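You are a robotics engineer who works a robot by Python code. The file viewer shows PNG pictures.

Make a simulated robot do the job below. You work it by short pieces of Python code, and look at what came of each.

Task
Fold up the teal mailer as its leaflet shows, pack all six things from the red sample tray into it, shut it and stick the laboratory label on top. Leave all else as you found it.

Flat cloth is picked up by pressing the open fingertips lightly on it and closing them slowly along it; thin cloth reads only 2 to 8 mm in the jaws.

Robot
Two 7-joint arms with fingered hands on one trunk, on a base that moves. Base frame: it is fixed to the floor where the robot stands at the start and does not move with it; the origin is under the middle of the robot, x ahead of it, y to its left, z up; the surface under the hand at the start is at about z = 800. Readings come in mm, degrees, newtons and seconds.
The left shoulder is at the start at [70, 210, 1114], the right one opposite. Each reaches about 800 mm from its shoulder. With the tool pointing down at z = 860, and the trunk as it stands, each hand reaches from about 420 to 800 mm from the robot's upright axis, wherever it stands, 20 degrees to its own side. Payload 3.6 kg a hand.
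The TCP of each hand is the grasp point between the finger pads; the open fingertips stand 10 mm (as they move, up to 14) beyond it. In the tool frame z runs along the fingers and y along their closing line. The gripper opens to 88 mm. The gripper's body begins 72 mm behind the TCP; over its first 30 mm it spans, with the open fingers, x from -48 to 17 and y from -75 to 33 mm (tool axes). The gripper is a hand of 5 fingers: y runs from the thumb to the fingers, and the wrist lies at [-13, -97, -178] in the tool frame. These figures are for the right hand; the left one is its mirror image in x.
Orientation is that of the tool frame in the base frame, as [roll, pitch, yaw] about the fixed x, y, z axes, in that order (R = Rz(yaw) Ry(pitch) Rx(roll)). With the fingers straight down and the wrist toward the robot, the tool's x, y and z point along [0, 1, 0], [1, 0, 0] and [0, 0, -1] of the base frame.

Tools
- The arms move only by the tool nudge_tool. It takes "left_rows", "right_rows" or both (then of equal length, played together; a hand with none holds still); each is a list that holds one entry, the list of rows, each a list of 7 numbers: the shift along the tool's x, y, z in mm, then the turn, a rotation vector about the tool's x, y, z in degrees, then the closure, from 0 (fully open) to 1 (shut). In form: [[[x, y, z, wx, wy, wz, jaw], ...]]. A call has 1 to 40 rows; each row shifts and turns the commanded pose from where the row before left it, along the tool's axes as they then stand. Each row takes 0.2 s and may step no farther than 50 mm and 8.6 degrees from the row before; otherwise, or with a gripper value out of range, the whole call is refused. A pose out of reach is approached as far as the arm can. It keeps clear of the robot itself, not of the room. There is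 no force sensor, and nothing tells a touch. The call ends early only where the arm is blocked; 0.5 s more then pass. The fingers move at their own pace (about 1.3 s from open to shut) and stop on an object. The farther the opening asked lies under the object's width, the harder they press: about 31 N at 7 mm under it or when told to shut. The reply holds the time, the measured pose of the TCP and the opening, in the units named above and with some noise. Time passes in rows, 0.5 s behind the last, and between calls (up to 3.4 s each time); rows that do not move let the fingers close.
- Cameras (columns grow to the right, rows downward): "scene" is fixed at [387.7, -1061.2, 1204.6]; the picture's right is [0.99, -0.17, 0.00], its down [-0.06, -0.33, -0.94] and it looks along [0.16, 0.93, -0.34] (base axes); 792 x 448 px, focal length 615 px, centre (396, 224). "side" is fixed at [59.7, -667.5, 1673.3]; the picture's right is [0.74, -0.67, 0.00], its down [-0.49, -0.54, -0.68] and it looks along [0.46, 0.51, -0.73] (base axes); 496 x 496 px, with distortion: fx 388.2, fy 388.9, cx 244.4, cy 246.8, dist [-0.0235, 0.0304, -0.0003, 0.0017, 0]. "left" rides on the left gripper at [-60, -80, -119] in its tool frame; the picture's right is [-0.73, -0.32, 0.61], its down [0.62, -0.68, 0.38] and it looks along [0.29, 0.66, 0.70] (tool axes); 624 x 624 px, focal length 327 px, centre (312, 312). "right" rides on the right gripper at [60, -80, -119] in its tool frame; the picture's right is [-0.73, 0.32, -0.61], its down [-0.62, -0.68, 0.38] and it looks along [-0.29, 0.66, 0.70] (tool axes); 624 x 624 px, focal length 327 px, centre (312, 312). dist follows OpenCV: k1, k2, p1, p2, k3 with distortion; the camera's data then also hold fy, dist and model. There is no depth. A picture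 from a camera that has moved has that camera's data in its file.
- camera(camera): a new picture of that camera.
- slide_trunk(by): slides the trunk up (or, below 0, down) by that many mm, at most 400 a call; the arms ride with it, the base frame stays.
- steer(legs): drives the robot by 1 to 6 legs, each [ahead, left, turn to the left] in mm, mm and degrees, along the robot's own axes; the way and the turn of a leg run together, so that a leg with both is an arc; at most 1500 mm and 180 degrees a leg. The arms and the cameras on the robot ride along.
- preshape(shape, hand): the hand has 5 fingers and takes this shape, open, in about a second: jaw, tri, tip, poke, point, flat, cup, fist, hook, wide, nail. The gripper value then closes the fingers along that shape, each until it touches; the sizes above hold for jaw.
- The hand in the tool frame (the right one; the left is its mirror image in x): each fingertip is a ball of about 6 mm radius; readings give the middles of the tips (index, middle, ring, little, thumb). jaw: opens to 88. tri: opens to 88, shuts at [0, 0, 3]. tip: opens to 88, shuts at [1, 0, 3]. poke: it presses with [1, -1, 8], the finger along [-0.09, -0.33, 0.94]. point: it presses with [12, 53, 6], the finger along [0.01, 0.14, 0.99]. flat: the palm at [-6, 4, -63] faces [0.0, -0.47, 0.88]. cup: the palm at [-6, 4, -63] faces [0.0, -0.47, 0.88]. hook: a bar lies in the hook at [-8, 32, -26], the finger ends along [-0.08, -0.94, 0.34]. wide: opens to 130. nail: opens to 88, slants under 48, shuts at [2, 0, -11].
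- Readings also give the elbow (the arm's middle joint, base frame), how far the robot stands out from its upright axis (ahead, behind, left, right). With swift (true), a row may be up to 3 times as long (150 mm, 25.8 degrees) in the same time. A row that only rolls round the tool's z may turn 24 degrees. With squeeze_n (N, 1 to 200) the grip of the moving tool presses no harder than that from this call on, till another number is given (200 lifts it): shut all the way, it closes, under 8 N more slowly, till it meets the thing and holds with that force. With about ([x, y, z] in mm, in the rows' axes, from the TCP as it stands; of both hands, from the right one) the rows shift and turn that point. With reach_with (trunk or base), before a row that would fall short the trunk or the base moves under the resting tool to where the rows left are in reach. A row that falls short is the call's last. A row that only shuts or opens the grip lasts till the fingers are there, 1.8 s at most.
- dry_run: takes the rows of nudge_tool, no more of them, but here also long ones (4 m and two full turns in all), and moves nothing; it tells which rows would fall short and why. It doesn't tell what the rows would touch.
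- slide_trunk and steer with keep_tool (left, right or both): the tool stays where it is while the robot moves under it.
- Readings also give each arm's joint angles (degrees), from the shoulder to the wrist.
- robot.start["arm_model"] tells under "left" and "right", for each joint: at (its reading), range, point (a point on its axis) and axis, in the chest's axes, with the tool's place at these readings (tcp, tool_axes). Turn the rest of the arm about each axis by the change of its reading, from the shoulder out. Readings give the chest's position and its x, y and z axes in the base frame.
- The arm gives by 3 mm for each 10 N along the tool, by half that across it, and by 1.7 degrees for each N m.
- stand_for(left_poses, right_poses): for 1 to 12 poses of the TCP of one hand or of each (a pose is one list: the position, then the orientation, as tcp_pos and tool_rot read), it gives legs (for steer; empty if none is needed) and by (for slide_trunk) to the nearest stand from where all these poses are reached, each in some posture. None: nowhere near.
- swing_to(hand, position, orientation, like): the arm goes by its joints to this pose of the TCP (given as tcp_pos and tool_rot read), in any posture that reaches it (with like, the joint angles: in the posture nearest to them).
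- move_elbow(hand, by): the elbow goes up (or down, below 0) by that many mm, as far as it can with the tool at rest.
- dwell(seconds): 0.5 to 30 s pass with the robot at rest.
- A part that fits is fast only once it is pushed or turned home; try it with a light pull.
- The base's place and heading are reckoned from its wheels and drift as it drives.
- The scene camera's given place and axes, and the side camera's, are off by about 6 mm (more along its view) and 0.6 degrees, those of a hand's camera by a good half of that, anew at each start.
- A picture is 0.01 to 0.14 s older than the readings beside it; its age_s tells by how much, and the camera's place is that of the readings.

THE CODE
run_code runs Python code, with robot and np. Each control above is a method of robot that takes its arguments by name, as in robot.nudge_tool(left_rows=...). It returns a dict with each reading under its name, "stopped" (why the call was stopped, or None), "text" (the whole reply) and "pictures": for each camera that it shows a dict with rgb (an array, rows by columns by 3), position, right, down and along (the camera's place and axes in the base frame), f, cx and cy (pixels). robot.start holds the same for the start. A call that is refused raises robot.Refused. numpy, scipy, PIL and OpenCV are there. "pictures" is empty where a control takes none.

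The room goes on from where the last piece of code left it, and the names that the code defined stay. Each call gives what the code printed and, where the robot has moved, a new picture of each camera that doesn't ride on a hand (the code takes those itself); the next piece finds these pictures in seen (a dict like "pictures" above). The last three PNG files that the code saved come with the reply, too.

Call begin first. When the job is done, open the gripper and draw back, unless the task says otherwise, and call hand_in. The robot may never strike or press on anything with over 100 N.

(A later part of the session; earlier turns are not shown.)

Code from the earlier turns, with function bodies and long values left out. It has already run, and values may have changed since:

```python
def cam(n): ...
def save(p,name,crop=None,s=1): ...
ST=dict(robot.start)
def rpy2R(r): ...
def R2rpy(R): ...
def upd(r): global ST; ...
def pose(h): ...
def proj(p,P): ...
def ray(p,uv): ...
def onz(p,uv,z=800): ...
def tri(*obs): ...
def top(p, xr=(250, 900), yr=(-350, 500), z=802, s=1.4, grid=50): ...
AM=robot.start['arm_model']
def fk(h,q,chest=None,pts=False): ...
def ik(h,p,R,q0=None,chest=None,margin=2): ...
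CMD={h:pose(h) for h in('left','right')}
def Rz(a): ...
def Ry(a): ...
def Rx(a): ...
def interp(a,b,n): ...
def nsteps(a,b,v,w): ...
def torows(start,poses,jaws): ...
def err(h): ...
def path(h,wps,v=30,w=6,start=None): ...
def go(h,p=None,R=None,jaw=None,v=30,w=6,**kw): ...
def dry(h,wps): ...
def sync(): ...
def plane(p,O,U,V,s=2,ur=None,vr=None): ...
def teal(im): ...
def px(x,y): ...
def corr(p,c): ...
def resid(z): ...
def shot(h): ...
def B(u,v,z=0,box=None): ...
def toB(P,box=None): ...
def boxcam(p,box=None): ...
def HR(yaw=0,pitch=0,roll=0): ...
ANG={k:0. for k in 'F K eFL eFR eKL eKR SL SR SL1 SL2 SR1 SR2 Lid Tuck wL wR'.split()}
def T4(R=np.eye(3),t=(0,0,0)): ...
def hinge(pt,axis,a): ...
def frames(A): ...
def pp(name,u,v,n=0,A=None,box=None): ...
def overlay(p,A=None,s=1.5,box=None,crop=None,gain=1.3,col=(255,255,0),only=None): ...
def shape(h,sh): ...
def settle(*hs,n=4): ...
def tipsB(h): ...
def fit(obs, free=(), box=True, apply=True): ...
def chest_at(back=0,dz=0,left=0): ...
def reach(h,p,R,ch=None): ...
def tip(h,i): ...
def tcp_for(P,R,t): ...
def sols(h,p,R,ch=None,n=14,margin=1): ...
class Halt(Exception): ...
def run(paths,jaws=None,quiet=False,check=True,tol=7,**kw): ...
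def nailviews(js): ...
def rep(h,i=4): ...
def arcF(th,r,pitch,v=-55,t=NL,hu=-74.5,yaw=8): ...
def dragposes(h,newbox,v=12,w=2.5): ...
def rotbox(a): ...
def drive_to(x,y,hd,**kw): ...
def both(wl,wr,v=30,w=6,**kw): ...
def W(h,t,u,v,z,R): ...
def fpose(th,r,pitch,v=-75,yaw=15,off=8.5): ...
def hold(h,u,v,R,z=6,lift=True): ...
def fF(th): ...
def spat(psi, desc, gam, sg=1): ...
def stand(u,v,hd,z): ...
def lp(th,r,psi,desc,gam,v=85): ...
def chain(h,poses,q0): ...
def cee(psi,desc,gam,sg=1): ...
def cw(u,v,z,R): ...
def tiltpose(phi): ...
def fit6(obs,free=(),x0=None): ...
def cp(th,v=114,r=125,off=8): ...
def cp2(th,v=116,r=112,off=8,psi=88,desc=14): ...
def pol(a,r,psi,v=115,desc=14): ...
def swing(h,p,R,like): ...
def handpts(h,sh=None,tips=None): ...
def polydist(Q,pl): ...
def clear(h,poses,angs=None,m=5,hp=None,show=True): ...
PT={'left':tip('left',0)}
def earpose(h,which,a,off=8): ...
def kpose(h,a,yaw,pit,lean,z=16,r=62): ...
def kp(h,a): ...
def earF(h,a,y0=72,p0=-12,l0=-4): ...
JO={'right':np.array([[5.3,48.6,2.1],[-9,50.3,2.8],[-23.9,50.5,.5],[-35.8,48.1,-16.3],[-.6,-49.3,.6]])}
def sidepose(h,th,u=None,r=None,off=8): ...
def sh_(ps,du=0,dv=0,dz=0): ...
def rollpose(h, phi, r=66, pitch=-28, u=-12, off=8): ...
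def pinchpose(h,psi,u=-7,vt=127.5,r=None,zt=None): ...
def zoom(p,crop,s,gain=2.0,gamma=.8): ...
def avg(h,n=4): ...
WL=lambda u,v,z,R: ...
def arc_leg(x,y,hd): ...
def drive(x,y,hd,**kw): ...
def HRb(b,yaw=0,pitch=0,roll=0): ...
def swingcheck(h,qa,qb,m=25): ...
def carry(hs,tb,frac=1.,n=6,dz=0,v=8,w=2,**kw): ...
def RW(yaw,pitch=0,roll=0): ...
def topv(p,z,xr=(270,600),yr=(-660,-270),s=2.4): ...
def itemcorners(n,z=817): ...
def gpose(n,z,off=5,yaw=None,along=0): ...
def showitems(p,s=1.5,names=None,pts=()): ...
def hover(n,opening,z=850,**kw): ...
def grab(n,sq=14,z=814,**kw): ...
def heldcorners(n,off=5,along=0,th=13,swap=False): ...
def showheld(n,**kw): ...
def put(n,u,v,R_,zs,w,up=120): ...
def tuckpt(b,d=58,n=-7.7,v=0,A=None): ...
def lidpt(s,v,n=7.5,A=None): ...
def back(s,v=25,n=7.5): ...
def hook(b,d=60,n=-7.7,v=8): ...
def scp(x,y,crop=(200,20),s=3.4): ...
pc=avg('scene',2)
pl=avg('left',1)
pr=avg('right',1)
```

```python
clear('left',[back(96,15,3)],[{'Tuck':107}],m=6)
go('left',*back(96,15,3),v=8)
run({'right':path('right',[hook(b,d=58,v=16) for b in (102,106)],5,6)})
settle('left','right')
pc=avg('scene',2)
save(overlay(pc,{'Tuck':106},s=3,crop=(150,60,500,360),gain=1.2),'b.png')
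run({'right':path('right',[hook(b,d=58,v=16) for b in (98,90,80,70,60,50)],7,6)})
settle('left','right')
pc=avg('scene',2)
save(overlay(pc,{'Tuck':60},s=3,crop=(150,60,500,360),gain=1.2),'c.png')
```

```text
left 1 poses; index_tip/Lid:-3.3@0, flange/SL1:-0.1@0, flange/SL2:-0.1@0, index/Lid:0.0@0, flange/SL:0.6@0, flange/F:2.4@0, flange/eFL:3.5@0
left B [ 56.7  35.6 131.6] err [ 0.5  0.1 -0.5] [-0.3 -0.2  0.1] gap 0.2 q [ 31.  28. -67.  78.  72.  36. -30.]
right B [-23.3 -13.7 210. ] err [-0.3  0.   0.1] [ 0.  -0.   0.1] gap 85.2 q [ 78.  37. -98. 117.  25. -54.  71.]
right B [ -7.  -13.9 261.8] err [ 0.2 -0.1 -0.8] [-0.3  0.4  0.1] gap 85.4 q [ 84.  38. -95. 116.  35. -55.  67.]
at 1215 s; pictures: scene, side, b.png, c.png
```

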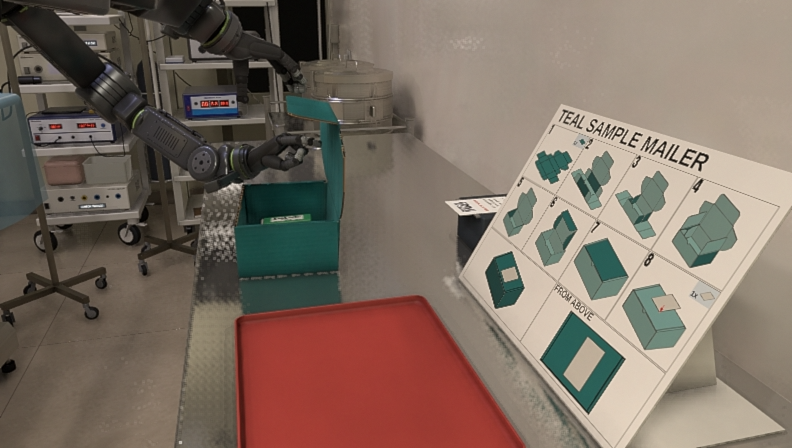

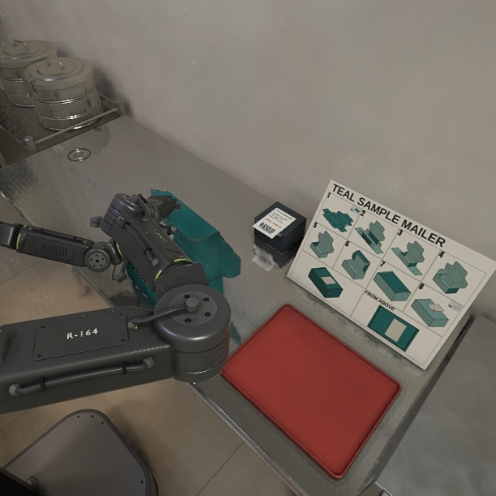

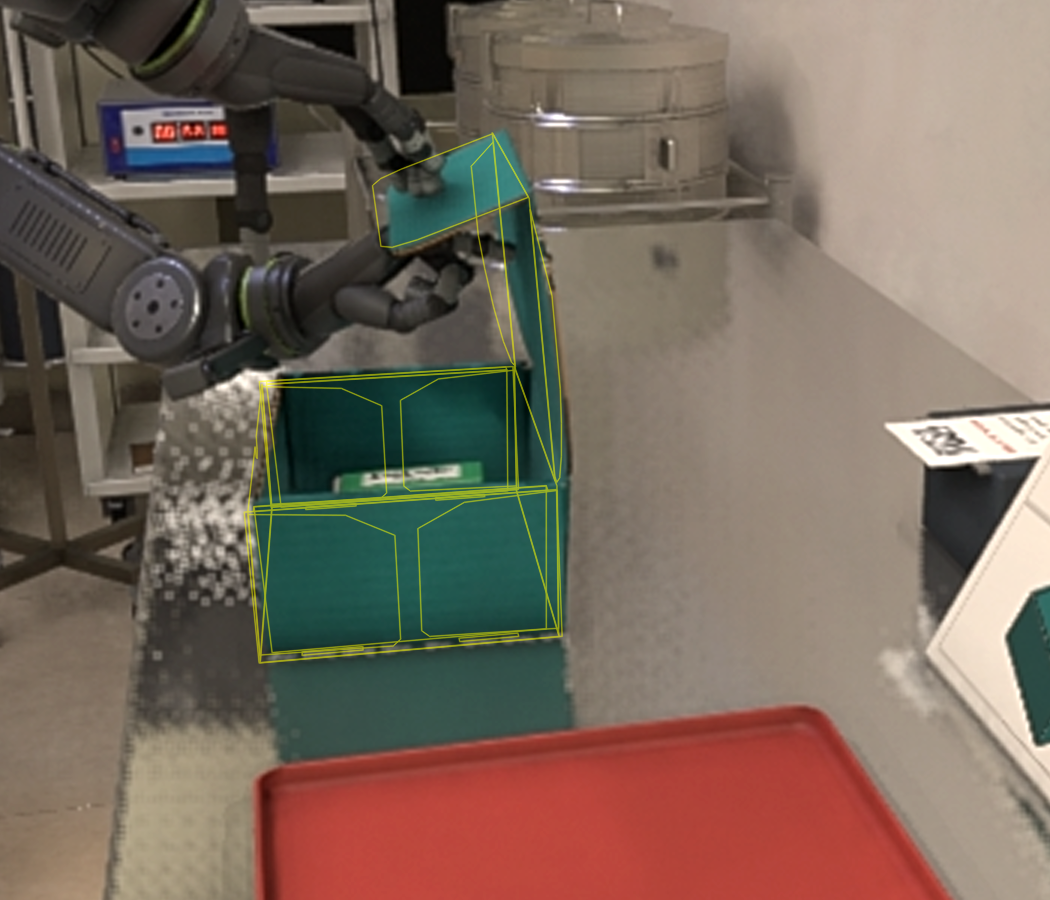

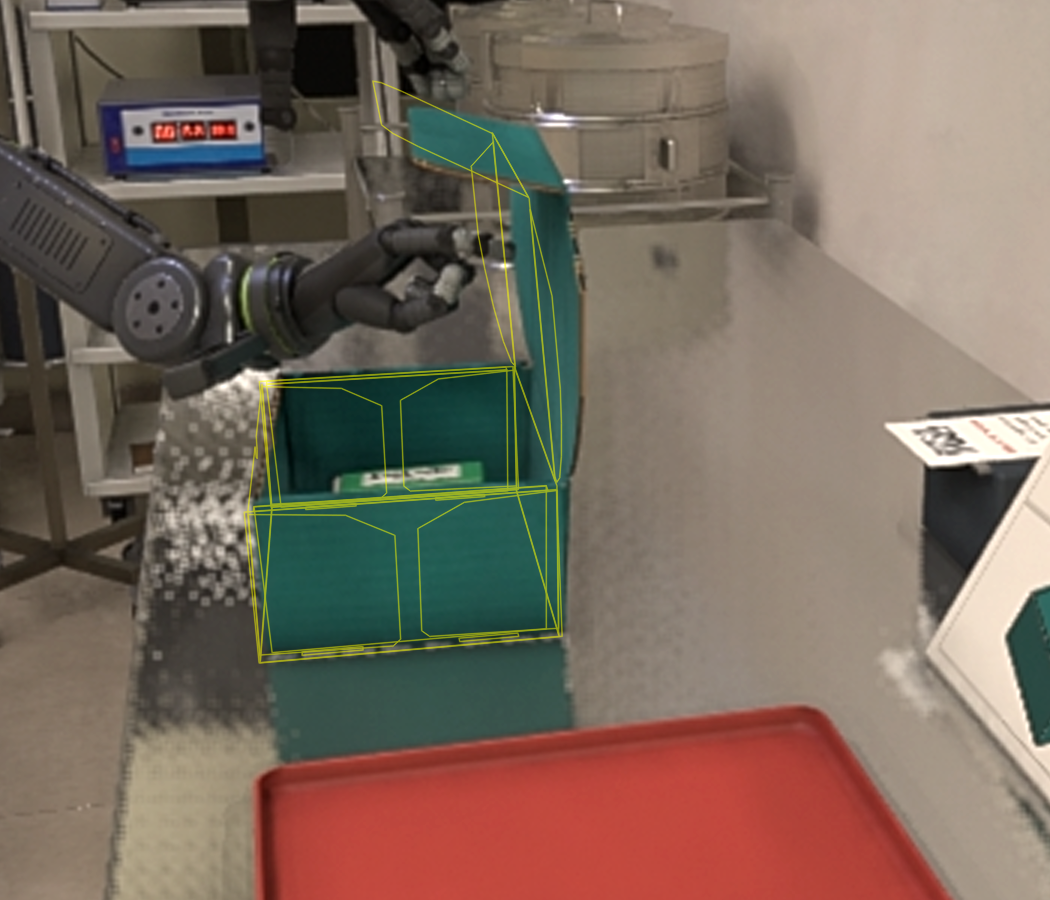

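```python
ANG['Tuck']=70;ANG['Lid']=1
a=CMD['left']
wl=[sh_(a,-20,10,12),sh_(a,-60,60,22),sh_(a,-70,110,50)]
clear('left',path('left',wl),m=8)
print(dry('left',wl))
run({'left':path('left',wl,20,6)})
go('right',*sh_(CMD['right'],-20,-30,15),v=20)
settle('left','right')
pl=avg('left',3);pr=avg('right',3);pc=avg('scene',3)
save(overlay(pl,s=1.6,gain=1.6),'a.png');save(overlay(pr,s=1.6,gain=1.6),'b.png')
```

```text
left 6 poses; 
every row is in reach
left fingertips at the last pose, as now bent (base frame): [[357.0, 77.0, 1030.0], [304.0, 124.0, 996.0], [304.0, 138.0, 997.0], [306.0, 148.0, 998.0], [326.0, 88.0, 1015.0]]
{'stopped': None, 'text': 'every row is in reach\nleft fingertips at the last pose, as now bent (base frame): [[357.0, 77.0, 1030.0], [304.0, 124.0, 996.0], [304.0, 138.0, 997.0], [306.0, 148.0, 998.0], [326.0, 88.0, 1015.0]]', 'every row is in reach': '', 'left fingertips at the last pose, as now bent (base frame)': [[357.0, 77.0, 1030.0], [304.0, 124.0, 996.0], [304.0, 138.0, 997.0], [306.0, 148.0, 998.0], [326.0, 88.0, 1015.0]], 'pictures': {}}
left B [-13.9 145.7 181.8] err [-0.9  0.   0.3] [-0.   0.2 -0.1] gap 0.2 q [ 21.  53. -62. 104.  77.  37. -30.]
right B [-27.5 -42.7 275.4] err [-0.7  1.3 -1.4] [-0.  0.  0.] gap 85.4 q [ 85.  44. -94. 124.  37. -56.  66.]
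at 1221 s; pictures: scene, side, a.png, b.png
```

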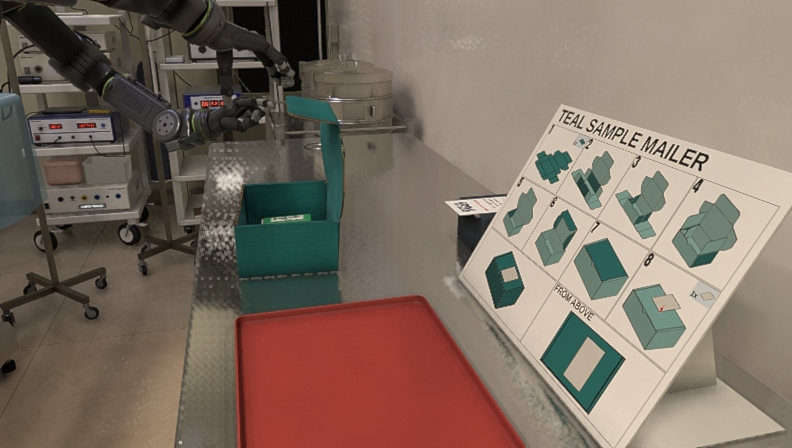

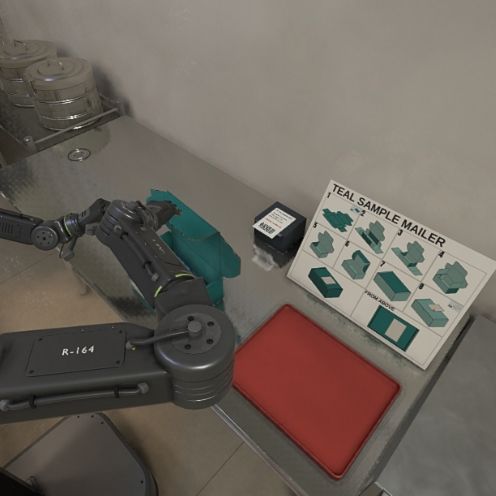

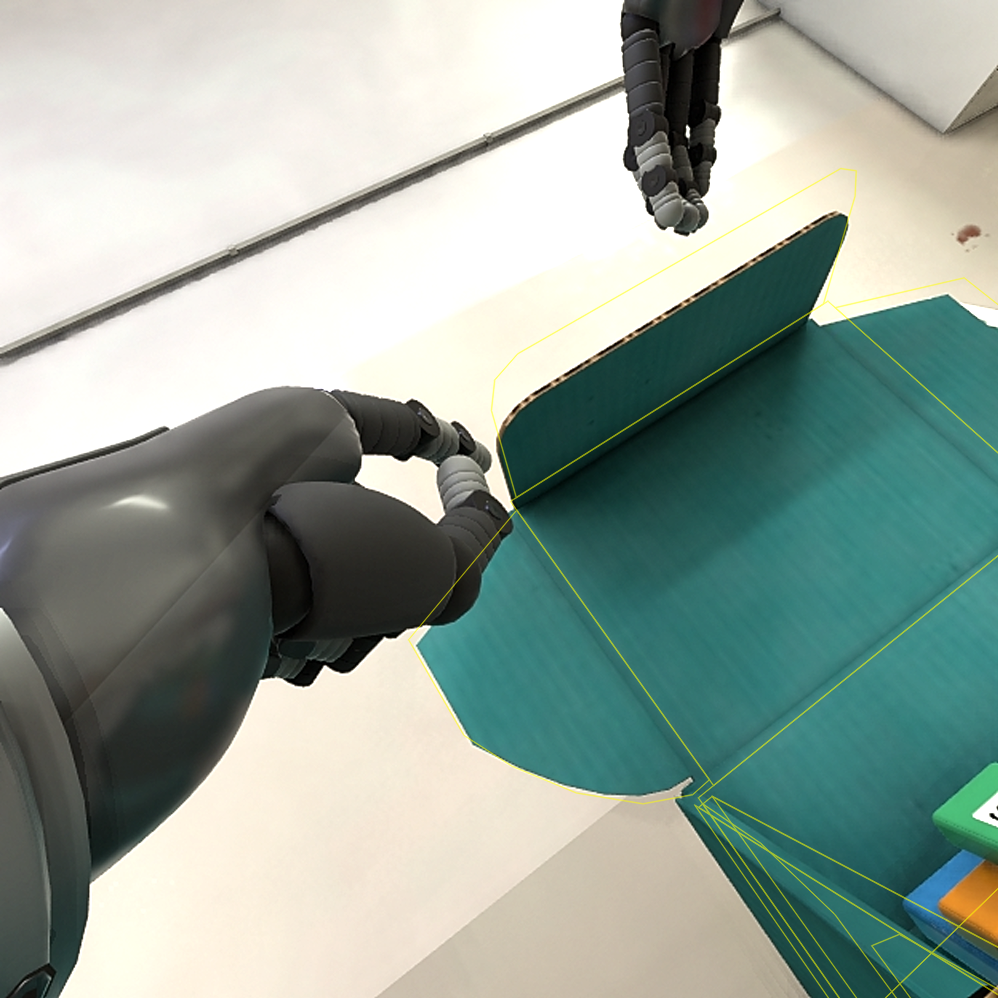

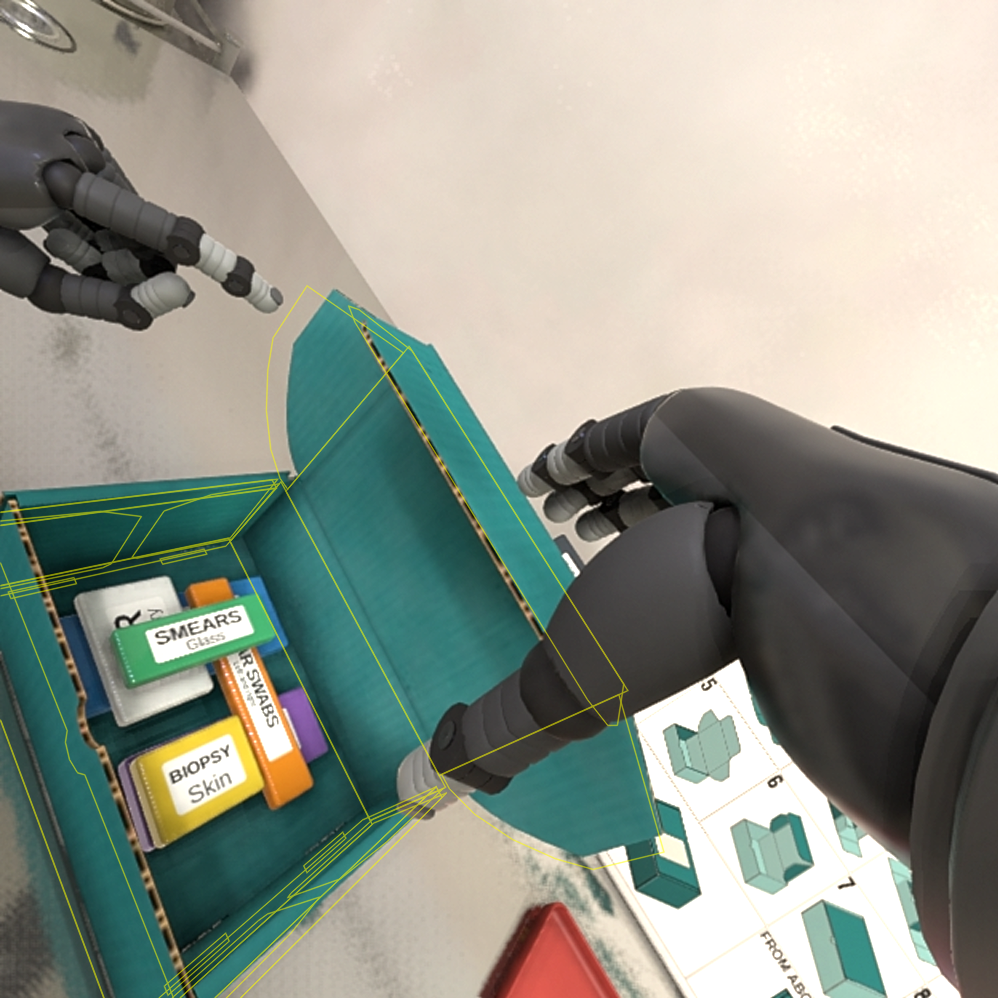

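```python
obs=[(pr,'wL',(277,182),(335,291),1.6),(pr,'wL',(232,182),(294,345),1.6),(pr,'Lid',(308.5,107.5),(431,345),1.6),
(pr,'wR',(277,-182),(659,839),1.6),(pr,'wR',(232,-182),(592,854),1.6),(pr,'F',(-148.5,0),(86,727),1.6),(pr,'F',(-158.5,110),(14,497),1.6),
(pr,'SL',(78.5,203),(289,473),1.6),
(pl,'wL',(277,182),(417,640),1.6),(pl,'wL',(232,182),(472,742),1.6),(pl,'wR',(277,-182),(949,296),1.6),(pl,'Lid',(308.5,107.5),(516,508),1.6),(pl,'Lid',(308.5,-107.5),(812,320),1.6),
(pl,'Tuck',(385.5,-86),(833,213),1.6),(pl,'Tuck',(385.5,86),(521,405),1.6),(pl,'wL',(163,117),(683,787),1.6)]
fit(obs,free=['Lid','Tuck','wL','wR'])
save(overlay(pl,s=1.6,gain=1.6),'a.png');save(overlay(pr,s=1.6,gain=1.6),'b.png');save(overlay(pc,s=3,crop=(150,60,500,360),gain=1.2),'c.png')
```

```text
box [366.9 -41.   -1. ] {'Lid': np.float64(-3.3), 'Tuck': np.float64(81.7), 'wL': np.float64(11.9), 'wR': np.float64(-3.0)} res [-0.6 -0.5  1.1 -4.1  2.2  2.9  4.4 -2.3  1.9  2.1 -2.8  1.   2.6  7.   3.4  0.4 -2.   2.4 -5.3 -6.1  0.3 -2.1 -4.3  6.6  1.6 -1.3  0.8 -2.4 -0.4  0.8 -2.5  2.7]
at 1221 s; pictures: a.png, b.png, c.png
```

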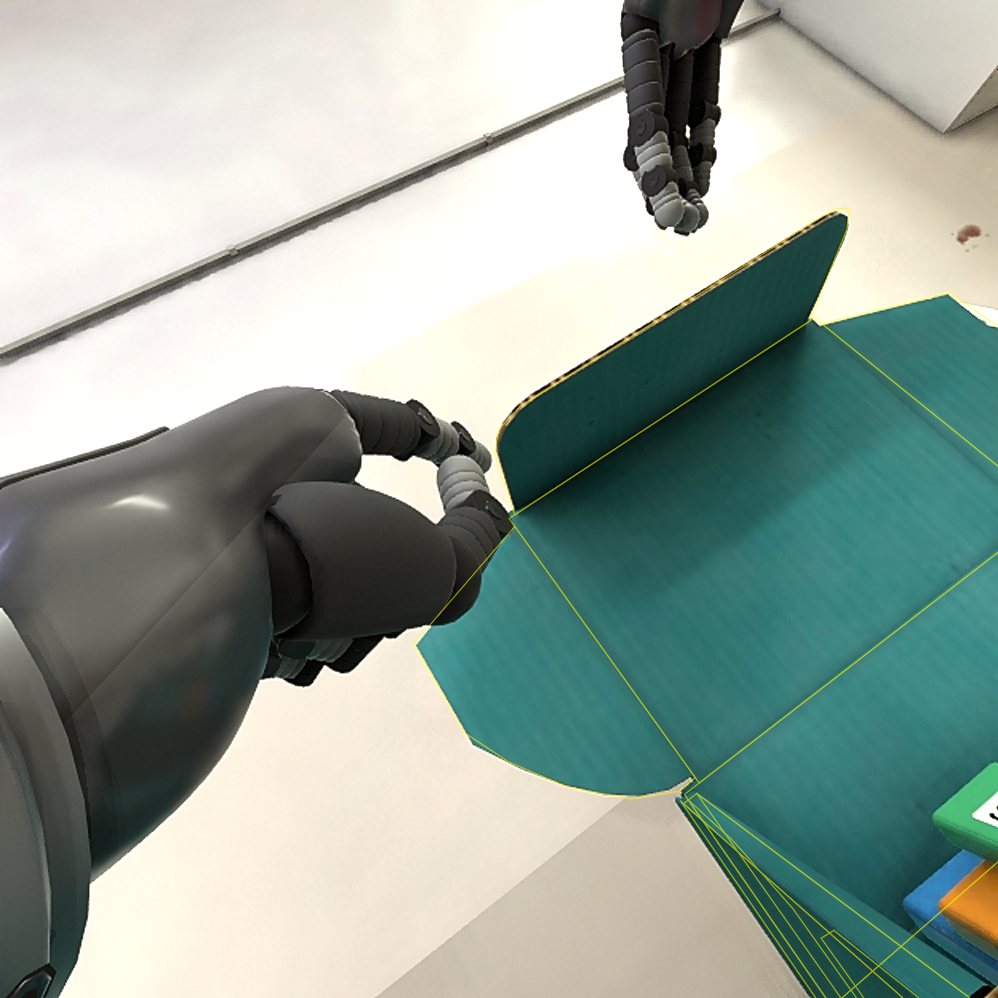

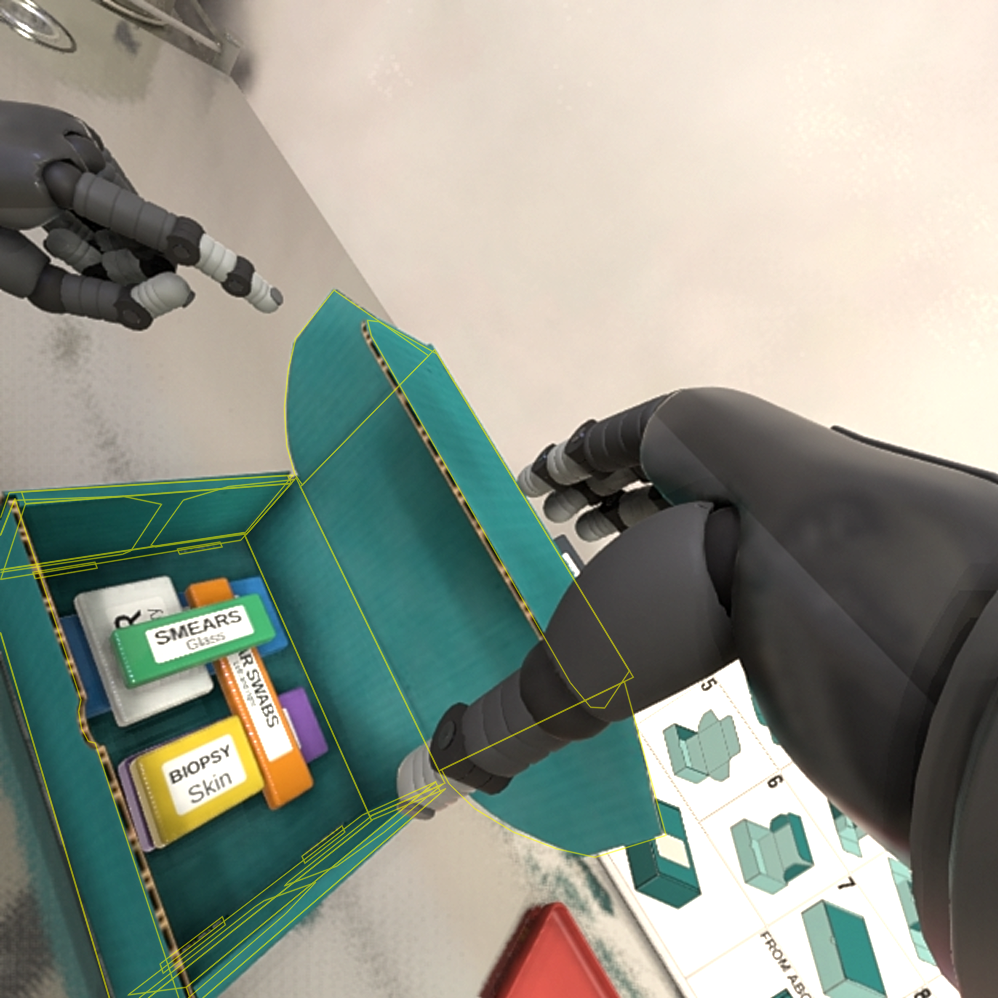

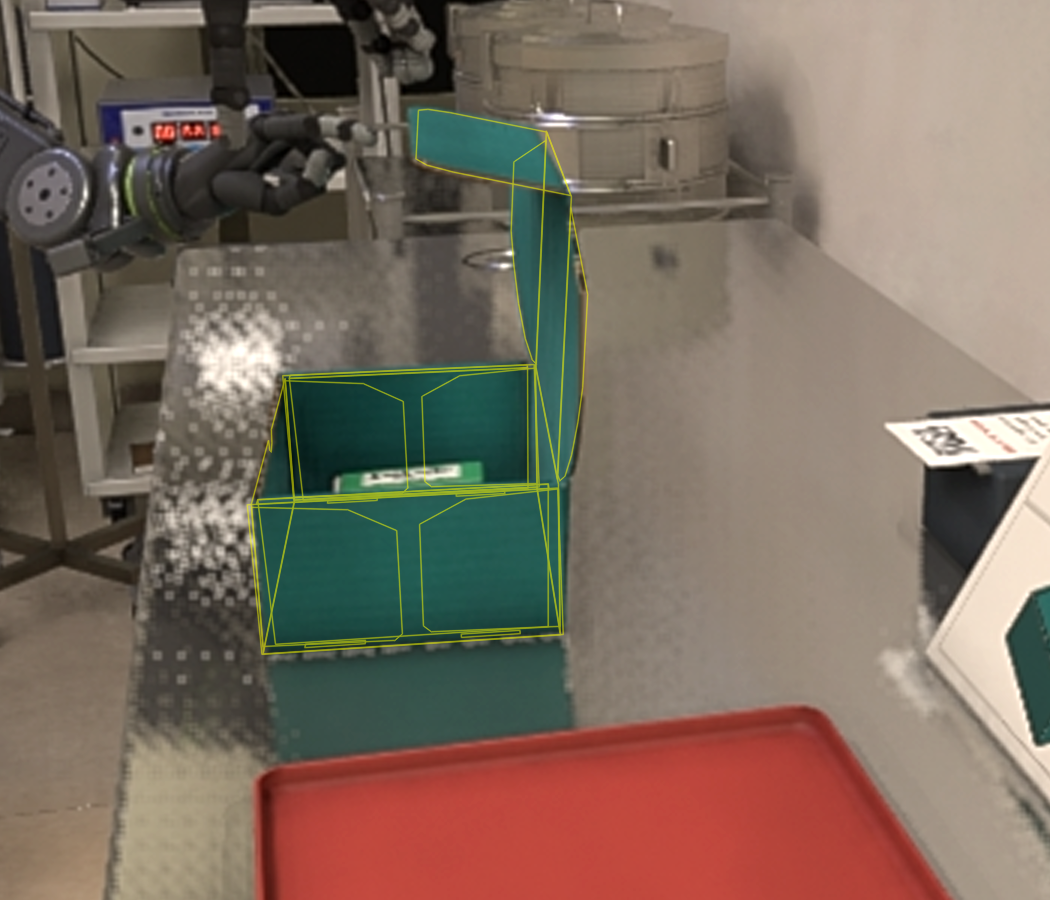

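```python
print({k:v for k,v in ST.items() if 'chest' in k or 'robot' in k or 'stand' in k})
print(PT,JO)
def wingpt(sd,w,s,d,n=-7.7,A=None):
    sg=1 if sd=='L' else -1
    return pp('w'+sd,160.5+s,sg*(107.5+d),n,A={**(A or {}),'w'+sd:w})
for yaw in (-95,-105,-115):
  for pit in (-30,-50,-70):
    R_=HR(yaw,pit)
    ws=[12,25,40,55,70,85,95]
    P=[(tcp_for(wingpt('L',w,58,55),R_,PT['left']),R_) for w in ws]
    print(yaw,pit,end=' ');clear('left',P,[{'wL':w} for w in ws],m=6)
```

```text
{'robot x, y, heading': [-172.9, -85.8, 4.0], 'stands out': [567.0, 267.0, 516.0, 467.0], 'chest position': [-167.8, -84.6, 1271.7], 'chest axes': [[0.9976, 0.0697, -0.0024], [-0.0697, 0.9976, -0.0004], [0.0024, 0.0005, 1.0]]}
{'left': array([-11.2,  53.7,   0.2]), 'right': array([12.2, 52.7,  1.4])} {'right': array([[  5.3,  48.7,   1.3],
       [ -9.1,  50.1,   3.4],
       [-23.6,  49.4,  -0.5],
       [-34.8,  45.7, -15.2],
       [  0.1, -50. ,   0.9]]), 'left': array([[ -5.3,  48.6,   2.1],
       [  9. ,  50.3,   2.8],
       [ 23.9,  50.5,   0.5],
       [ 35.8,  48.1, -16.3],
       [  0.6, -49.3,   0.6]])}
-95 -30 left 7 poses; index/wL:-0.9@0, index_tip/wL:-0.6@0
-95 -50 left 7 poses; index_tip/wL:-0.6@0, index/wL:-0.1@0
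-95 -70 left 7 poses; index_tip/wL:-0.6@0, index/wL:0.4@0
-105 -30 left 7 poses; index_tip/wL:-0.4@0, index/wL:-0.2@0
-105 -50 left 7 poses; index_tip/wL:-0.4@0, index/wL:0.7@0
-105 -70 left 7 poses; index_tip/wL:-0.4@0, index/wL:1.4@0
-115 -30 left 7 poses; index_tip/wL:-0.1@0, index/wL:0.2@0
-115 -50 left 7 poses; index_tip/wL:-0.2@0, index/wL:1.4@0
-115 -70 left 7 poses; index_tip/wL:-0.2@0, index/wL:2.2@0
at 1221 s; pictures: none, as the robot has not moved
```

```python
def chest(x,y,hd,z): return (np.array([x+5,y,z],float),Rz(hd))
def chain2(h,poses,q0,ch,margin=4):
    out=[];rg=np.array(AM[h]['range'])
    for p,R_ in poses:
        q0,e=ik(h,p,R_,q0,ch,margin);out.append((q0.round(0),round(e,1),round(float(np.minimum(q0-rg[:,0],rg[:,1]-q0).min())),toB(fk(h,q0,ch,True)[2][3]).round(0)))
    return out
print(AM['left']['range'])
for x in (-170,-110,-50):
  for z in (1170,1272):
    ch=chest(x,-41,0,z)
    for pit in (-30,-50):
        R_=HR(-100,pit)
        for w in (12,95):
            S=sols('left',tcp_for(wingpt('L',w,58,55),R_,PT['left']),R_,ch,n=8)
            print(x,z,pit,w,S[:1])
    S=sols('right',B(-7,-115,8),HR(90,0),ch,n=8);print('hold',S[:2])
```

```text
[[-66.0, 170.0], [-23.0, 147.0], [-147.0, 147.0], [2.0, 144.0], [-164.0, 164.0], [-81.0, 81.0], [-172.0, 172.0]]
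-170 1170 -30 12 []
-170 1170 -30 95 []
-170 1170 -50 12 []
-170 1170 -50 95 []
hold [(29, array([ 67.,  38., -89.,  78., 109., -52., -63.]), array([-218., -379.,  272.])), (24, array([  88.,   33., -123.,   78.,  -39.,   38.,  102.]), array([-190., -361.,  345.]))]
-170 1272 -30 12 []
-170 1272 -30 95 []
-170 1272 -50 12 []
-170 1272 -50 95 []
hold [(31, array([ 56.,  29., -86.,  59., 110., -50., -78.]), array([-223., -337.,  318.])), (29, array([  71.,   26., -118.,   60.,  -36.,   38.,   89.]), array([-192., -326.,  369.]))]
-110 1170 -30 12 []
-110 1170 -30 95 [(11, array([  89.,   41., -118.,   66.,   -5.,   70.,   69.]), array([-165.,  392.,  351.]))]
-110 1170 -50 12 []
-110 1170 -50 95 []
hold [(39, array([  73.,   46., -100.,   95.,  107.,  -42.,  -55.]), array([-176., -413.,  297.])), (35, array([  81.,   44., -112.,   95.,  -64.,   36.,  121.]), array([-163., -407.,  324.]))]
-110 1272 -30 12 []
-110 1272 -30 95 [(7, array([  75.,   33., -118.,   49.,   -2.,   74.,   58.]), array([-152.,  352.,  388.]))]
-110 1272 -50 12 []
-110 1272 -50 95 []
hold [(40, array([ 56.,  39., -92.,  79., 105., -41., -67.]), array([-185., -382.,  328.])), (33, array([ 48.,  38., -78.,  79.,  96., -48., -65.]), array([-203., -380.,  303.]))]
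-50 1170 -30 12 [(4, array([  84.,   47., -110.,   63.,  -12.,   77.,   69.]), array([-125.,  414.,  336.]))]
-50 1170 -30 95 [(20, array([  89.,   53., -115.,   86.,  -12.,   61.,   72.]), array([-147.,  437.,  353.]))]
-50 1170 -50 12 []
-50 1170 -50 95 [(7, array([  71.,   50., -103.,   74.,    0.,   74.,   60.]), array([-146.,  423.,  292.]))]
hold [(35, array([  75.,   52., -107.,  109.,   98.,  -36.,  -44.]), array([-136., -437.,  309.])), (35, array([ 59.,  53., -86., 109.,  90., -46., -43.]), array([-159., -440.,  265.]))]
-50 1272 -30 12 []
-50 1272 -30 95 [(19, array([  75.,   45., -116.,   73.,   -8.,   62.,   59.]), array([-128.,  408.,  402.]))]
-50 1272 -50 12 []
-50 1272 -50 95 []
hold [(44, array([  59.,   45., -103.,   94.,   98.,  -31.,  -56.]), array([-137., -410.,  347.])), (42, array([ 48.,  46., -87.,  94.,  90., -39., -55.]), array([-162., -412.,  317.]))]
at 1221 s; pictures: none, as the robot has not moved
```

```python
hpL=handpts('left')
def minclear(h,P,angs,hp,skip=('index_tip',),soft=('index',)):
    r=clear(h,P,angs,m=15,hp=hp,show=False)
    hard=min([v[0] for (a,b),v in r.items() if a not in skip and a not in soft]+[15])
    sf=min([v[0] for (a,b),v in r.items() if a in soft]+[15])
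    return hard,sf
res=[]
ws=[12,35,60,90]
for yaw in (-30,-45,-60,-75,-90):
  for pit in (10,-10,-30,-50):
    for rol in (-40,-20,0,20,40):
        R_=HR(yaw,pit,rol)
        P=[(tcp_for(wingpt('L',w,65,60),R_,PT['left']),R_) for w in ws]
        hd,sf=minclear('left',P,[{'wL':w} for w in ws],hpL)
        if hd>2 and sf>-1.6: res.append((yaw,pit,rol,hd,sf))
print(len(res))
q0s=[np.array([70,45,-100,80,0,60,60.]),np.array([40,45,-70,90,90,0,-40.])]
for x in (-110,-50):
  ch=chest(x,-41,0,1250)
  for r_ in res:
    R_=HR(*r_[:3]);P=[(tcp_for(wingpt('L',w,65,60),R_,PT['left']),R_) for w in ws]
    for i,q0 in enumerate(q0s):
        c=chain2('left',P,q0,ch,margin=10)
        if max(k[1] for k in c)<.5: print(x,r_,i,min(k[2] for k in c),c[0][0],c[-1][0])
```

```text
31
-110 (-30, 10, -40, 2.9, 1.9) 0 10 [ 100.   47. -137.   81.  -12.   39.  146.] [ 103.   51. -137.  101.  -26.   25.  159.]
-110 (-30, 10, -40, 2.9, 1.9) 1 24 [ 58.  54. -71.  81. 115. -57.  -5.] [ 57.  59. -75. 101. 107. -47.  10.]
-110 (-30, -10, -40, 9.0, 1.3) 0 19 [  87.   55. -127.   83.    7.   34.  111.] [  88.   59. -127.  102.    6.   19.  109.]
-110 (-30, -10, -40, 9.0, 1.3) 1 36 [ 42.  56. -59.  83. 127. -45. -30.] [ 40.  62. -64. 102. 119. -31. -18.]
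-110 (-30, -10, -20, 8.2, -0.1) 1 29 [ 51.  63. -71.  99.  95. -30.  -6.] [ 47.  65. -71. 115.  68. -29.  22.]
-110 (-30, -30, -40, 12.1, 0.1) 0 40 [  64.   56. -104.   77.   18.   41.   82.] [ 59.  61. -99.  96.  22.  28.  73.]
-110 (-30, -30, -40, 12.1, 0.1) 1 27 [ 25.  47. -37.  77. 136. -48. -60.] [ 16.  52. -39.  96. 134. -34. -56.]
-110 (-30, -50, -40, 15, -1.0) 0 21 [ 50.  48. -91.  61.  26.  60.  63.] [ 44.  54. -89.  83.  30.  47.  51.]
-110 (-30, -50, -40, 15, -1.0) 1 18 [ 21.  33. -23.  61. 142. -63. -85.] [  8.  35. -23.  83. 141. -50. -84.]
-110 (-45, 10, -40, 4.4, 1.1) 0 10 [  96.   39. -137.   65.   -8.   58.  134.] [ 101.   44. -137.   88.  -16.   42.  142.]
-110 (-45, 10, -40, 4.4, 1.1) 1 10 [ 65.  46. -77.  65. 123. -71. -24.] [ 63.  53. -79.  88. 118. -60. -10.]
-110 (-45, -10, -40, 9.8, 2.0) 0 23 [  83.   47. -122.   65.   -2.   56.  112.] [  87.   53. -124.   88.   -4.   39.  114.]
-110 (-45, -10, -40, 9.8, 2.0) 1 14 [ 49.  47. -58.  65. 128. -67. -43.] [ 43.  54. -60.  88. 125. -53. -33.]
-110 (-45, -10, -20, 7.5, 0.2) 0 10 [  98.   51. -136.   86.   -4.   29.  105.] [ 101.   54. -137.  104.  -13.   15.  114.]
-110 (-45, -10, -20, 7.5, 0.2) 1 35 [ 52.  57. -66.  86. 114. -46. -36.] [ 51.  61. -71. 104. 102. -36. -19.]
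-110 (-45, -30, -40, 12.9, 1.0) 0 17 [  67.   45. -107.   55.    8.   64.   91.] [  67.   54. -107.   80.    8.   47.   87.]
-110 (-45, -30, -40, 12.9, 1.0) 1 10 [ 39.  40. -44.  55. 136. -71. -67.] [ 28.  47. -44.  81. 136. -56. -61.]
-110 (-45, -30, -20, 11.5, -1.0) 0 40 [  70.   58. -107.   80.    7.   35.   77.] [  66.   63. -104.   99.    9.   21.   72.]
-110 (-45, -30, -20, 11.5, -1.0) 1 34 [ 30.  51. -43.  80. 130. -45. -66.] [ 24.  57. -47.  99. 125. -30. -58.]
-110 (-60, -10, -20, 8.4, 0.4) 0 17 [  90.   46. -126.   69.  -12.   50.  103.] [  96.   50. -130.   91.  -16.   35.  108.]
-110 (-60, -10, -20, 8.4, 0.4) 1 16 [ 55.  48. -63.  69. 119. -65. -54.] [ 51.  54. -65.  91. 114. -54. -41.]
-110 (-60, -30, -20, 12.6, -0.2) 0 23 [  72.   47. -108.   60.    0.   58.   81.] [  73.   55. -109.   84.   -1.   41.   80.]
-110 (-60, -30, -20, 12.6, -0.2) 1 13 [ 42.  43. -47.  60. 131. -68. -76.] [ 33.  50. -48.  84. 129. -53. -68.]
-110 (-75, -10, -20, 11.0, 0.2) 0 10 [  88.   33. -133.   47.   -3.   71.   90.] [  96.   40. -136.   76.   -6.   52.   94.]
-50 (-30, 10, -40, 2.9, 1.9) 1 30 [ 54.  64. -72.  98. 113. -50.  -0.] [ 53.  68. -75. 114. 101. -42.  16.]
-50 (-30, -10, -40, 9.0, 1.3) 0 16 [  90.   64. -130.   98.    5.   27.  107.] [  88.   67. -129.  114.    5.   13.  105.]
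-50 (-30, -10, -40, 9.0, 1.3) 1 30 [ 36.  66. -59.  98. 129. -37. -31.] [ 35.  70. -66. 114. 118. -23. -18.]
-50 (-30, -10, -20, 8.2, -0.1) 1 17 [ 45.  71. -70. 113.  86. -25.   3.] [ 36.  72. -66. 127.  55. -28.  33.]
-50 (-30, -30, -40, 12.1, 0.1) 0 36 [  61.   65. -104.   91.   20.   37.   75.] [ 53.  69. -98. 108.  28.  25.  61.]
-50 (-30, -30, -40, 12.1, 0.1) 1 24 [ 11.  54. -32.  91. 139. -42. -61.] [  2.  57. -33. 108. 137. -29. -60.]
-50 (-30, -50, -40, 15, -1.0) 0 25 [ 47.  57. -94.  77.  30.  56.  54.] [ 41.  61. -92.  95.  35.  46.  41.]
-50 (-30, -50, -40, 15, -1.0) 1 22 [  56.   56. -107.   78.   39.   59.   48.] [  51.   60. -106.   95.   44.   50.   35.]
-50 (-45, 10, -40, 4.4, 1.1) 0 10 [ 100.   50. -137.   85.  -18.   48.  138.] [ 103.   54. -137.  103.  -28.   35.  150.]
-50 (-45, 10, -40, 4.4, 1.1) 1 16 [ 58.  57. -73.  85. 119. -65. -17.] [ 56.  61. -75. 103. 113. -55.  -4.]
-50 (-45, -10, -40, 9.8, 2.0) 0 19 [  87.   57. -126.   83.   -4.   47.  111.] [  89.   61. -128.  102.   -7.   32.  112.]
-50 (-45, -10, -40, 9.8, 2.0) 1 23 [ 42.  58. -59.  83. 131. -58. -41.] [ 38.  63. -62. 102. 126. -45. -33.]
-50 (-45, -10, -20, 7.5, 0.2) 0 10 [ 101.   61. -137.  101.  -15.   22.  111.] [ 101.   64. -137.  117.  -44.   10.  139.]
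-50 (-45, -10, -20, 7.5, 0.2) 1 27 [ 46.  66. -66. 101. 113. -39. -32.] [ 46.  70. -71. 117.  95. -31. -12.]
-50 (-45, -30, -40, 12.9, 1.0) 0 26 [  67.   57. -109.   75.    8.   55.   85.] [  65.   62. -109.   95.    9.   41.   81.]
-50 (-45, -30, -40, 12.9, 1.0) 1 19 [ 27.  50. -42.  75. 140. -62. -66.] [ 18.  56. -43.  95. 140. -48. -64.]
-50 (-45, -30, -20, 11.5, -1.0) 0 33 [  67.   67. -106.   95.    8.   29.   72.] [  60.   70. -101.  111.   13.   16.   63.]
-50 (-45, -30, -20, 11.5, -1.0) 1 30 [ 18.  59. -39.  95. 132. -38. -67.] [ 13.  64. -43. 111. 128. -24. -62.]
-50 (-60, 10, -40, 7.5, -0.3) 0 10 [  97.   41. -137.   70.  -15.   64.  127.] [ 102.   45. -137.   92.  -22.   50.  136.]
-50 (-60, 10, -40, 7.5, -0.3) 1 10 [  80.   48. -104.   70.  139.  -71.  -39.] [  82.   53. -106.   92.  134.  -59.  -28.]
-50 (-60, -10, -40, 12.3, 1.8) 0 15 [  83.   47. -123.   66.   -8.   66.  108.] [  87.   53. -125.   89.  -12.   50.  111.]
-50 (-60, -10, -40, 12.3, 1.8) 1 10 [ 65.  51. -88.  66. 147. -71. -59.] [ 63.  57. -90.  89. 144. -56. -52.]
-50 (-60, -10, -20, 8.4, 0.4) 0 10 [  95.   55. -131.   87.  -15.   41.  103.] [ 101.   57. -137.  106.  -20.   27.  109.]
-50 (-60, -10, -20, 8.4, 0.4) 1 23 [ 49.  59. -64.  87. 120. -58. -49.] [ 47.  63. -67. 106. 112. -47. -37.]
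-50 (-60, -30, -20, 12.6, -0.2) 0 31 [  72.   59. -110.   79.   -1.   50.   78.] [  71.   64. -111.   99.   -2.   35.   77.]
-50 (-60, -30, -20, 12.6, -0.2) 1 22 [ 31.  53. -46.  79. 134. -59. -75.] [ 24.  59. -47.  99. 132. -45. -70.]
-50 (-60, -50, -20, 15, -0.6) 0 14 [ 56.  52. -98.  64.  13.  67.  59.] [ 52.  58. -97.  86.  15.  53.  52.]
-50 (-60, -50, -20, 15, -0.6) 1 10 [ 25.  43. -37.  64. 147. -71. -96.] [ 13.  47. -36.  86. 147. -57. -96.]
-50 (-75, -10, -20, 11.0, 0.2) 0 19 [  90.   48. -124.   73.  -18.   59.   97.] [  94.   52. -128.   94.  -23.   45.  104.]
-50 (-75, -10, -20, 11.0, 0.2) 1 10 [ 61.  51. -75.  73. 128. -71. -65.] [ 59.  57. -77.  94. 123. -59. -54.]
-50 (-75, -30, -20, 15, 0.5) 0 11 [  73.   47. -111.   61.   -5.   70.   78.] [  75.   55. -112.   85.   -8.   54.   79.]
-50 (-90, -30, 0, 15, -1.4) 0 15 [  74.   50. -108.   65.  -10.   66.   64.] [  75.   57. -110.   88.  -12.   50.   67.]
-50 (-90, -30, 0, 15, -1.4) 1 10 [  54.   50.  -71.   65.  144.  -71. -102.] [ 49.  57. -73.  88. 143. -56. -96.]
at 1221 s; pictures: none, as the robot has not moved
```

```python
wr=[(B(-60,-120,240),HR(55,-10)),(B(-50,-170,170),HR(90,0))]
clear('right',path('right',wr),m=15)
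print(dry('right',wr)['text'][:200])
run({'right':path('right',wr,30,6)})
Rw=HR(-45,-30,-30)
wl=[(B(-10,230,200),Rw)]
clear('left',path('left',wl),m=15)
print(dry('left',wl)['text'][:200])
run({'left':path('left',wl,30,6)})
drive(-105,-41,0,keep_tool='both')
for h in CMD: print(h,toB(pose(h)[0]),ST[h+'_joint angles'])
print(ST['chest position'])
```

```text
right 11 poses; ring_tip/Tuck:14.3@2
every row is in reach
right fingertips at the last pose, as now bent (base frame): [[311.0, -160.0, 969.0], [325.0, -160.0, 968.0], [339.0, -160.0, 971.0], [352.0, -163.0, 987.0], [314.0, -259.0, 970.0]]
every row is in reach
right fingertips at the last pose, as now bent (base frame): [[311.0, -160.0, 969.0], [325.0, -160.0, 968.0], [339.0, -160.0, 971.0], [352.0, -163.0, 987.0], [314.0, -259.0, 970.
right B [ -49.8 -170.   170.8] err [ 0.2 -0.   0.8] [ 0.4 -0.  -0. ] gap 85.4 q [  85.   54. -106.  100.  115.  -45.  -55.]
left 10 poses; 
every row is in reach
left fingertips at the last pose, as now bent (base frame): [[384.0, 150.0, 1032.0], [367.0, 227.0, 1030.0], [377.0, 237.0, 1027.0], [385.0, 244.0, 1025.0], [367.0, 181.0, 1037.0]]
every row is in reach
left fingertips at the last pose, as now bent (base frame): [[384.0, 150.0, 1032.0], [367.0, 227.0, 1030.0], [377.0, 237.0, 1027.0], [385.0, 244.0, 1025.0], [367.0, 181.0, 1037.0
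left B [ -8.4 230.3 198.9] err [ 1.6  0.2 -1.1] [ 0.1 -0.  -0.1] gap 0.2 q [  83.   53. -118.   65.    9.   59.   89.]
[69. 42. -4.] None  [-105.6, -38.7, 0.5]
left [-12.4 231.9 198.4] [85.6, 69.7, -120.6, 93.9, 7.2, 43.4, 84.6]
right [ -49.1 -169.3  169.7] [86.6, 62.0, -109.1, 112.4, 111.0, -43.0, -54.5]
[-102.8, -40.1, 1271.1]
at 1230 s; pictures: scene, side
```

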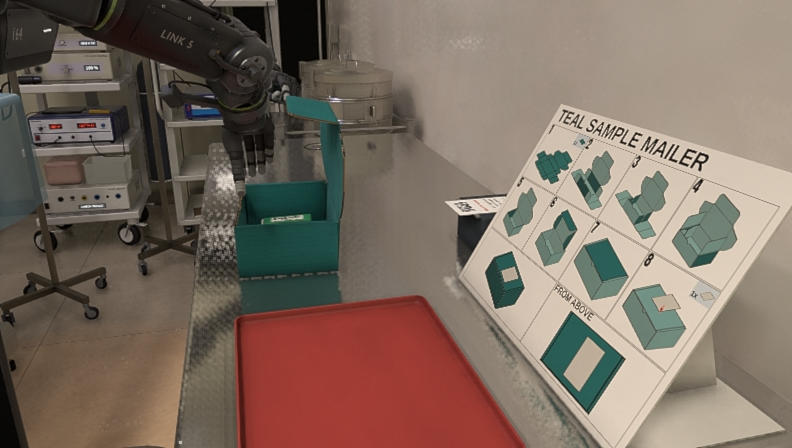

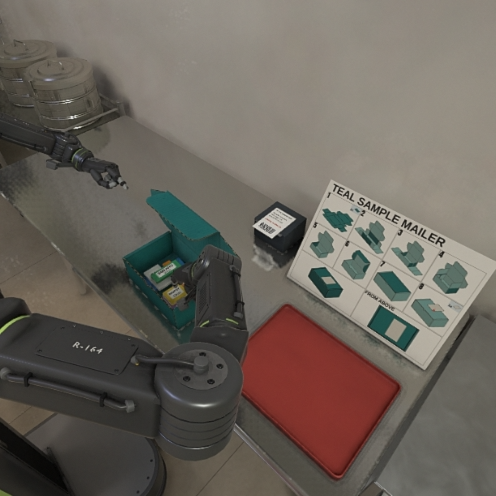

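```python
settle('left','right')
pl=avg('left',3);pr=avg('right',3)
save(overlay(pl,s=1.6,gain=1.6),'a.png');save(overlay(pr,s=1.6,gain=1.6),'b.png')
```

```text
at 1232 s; pictures: scene, side, a.png, b.png
```

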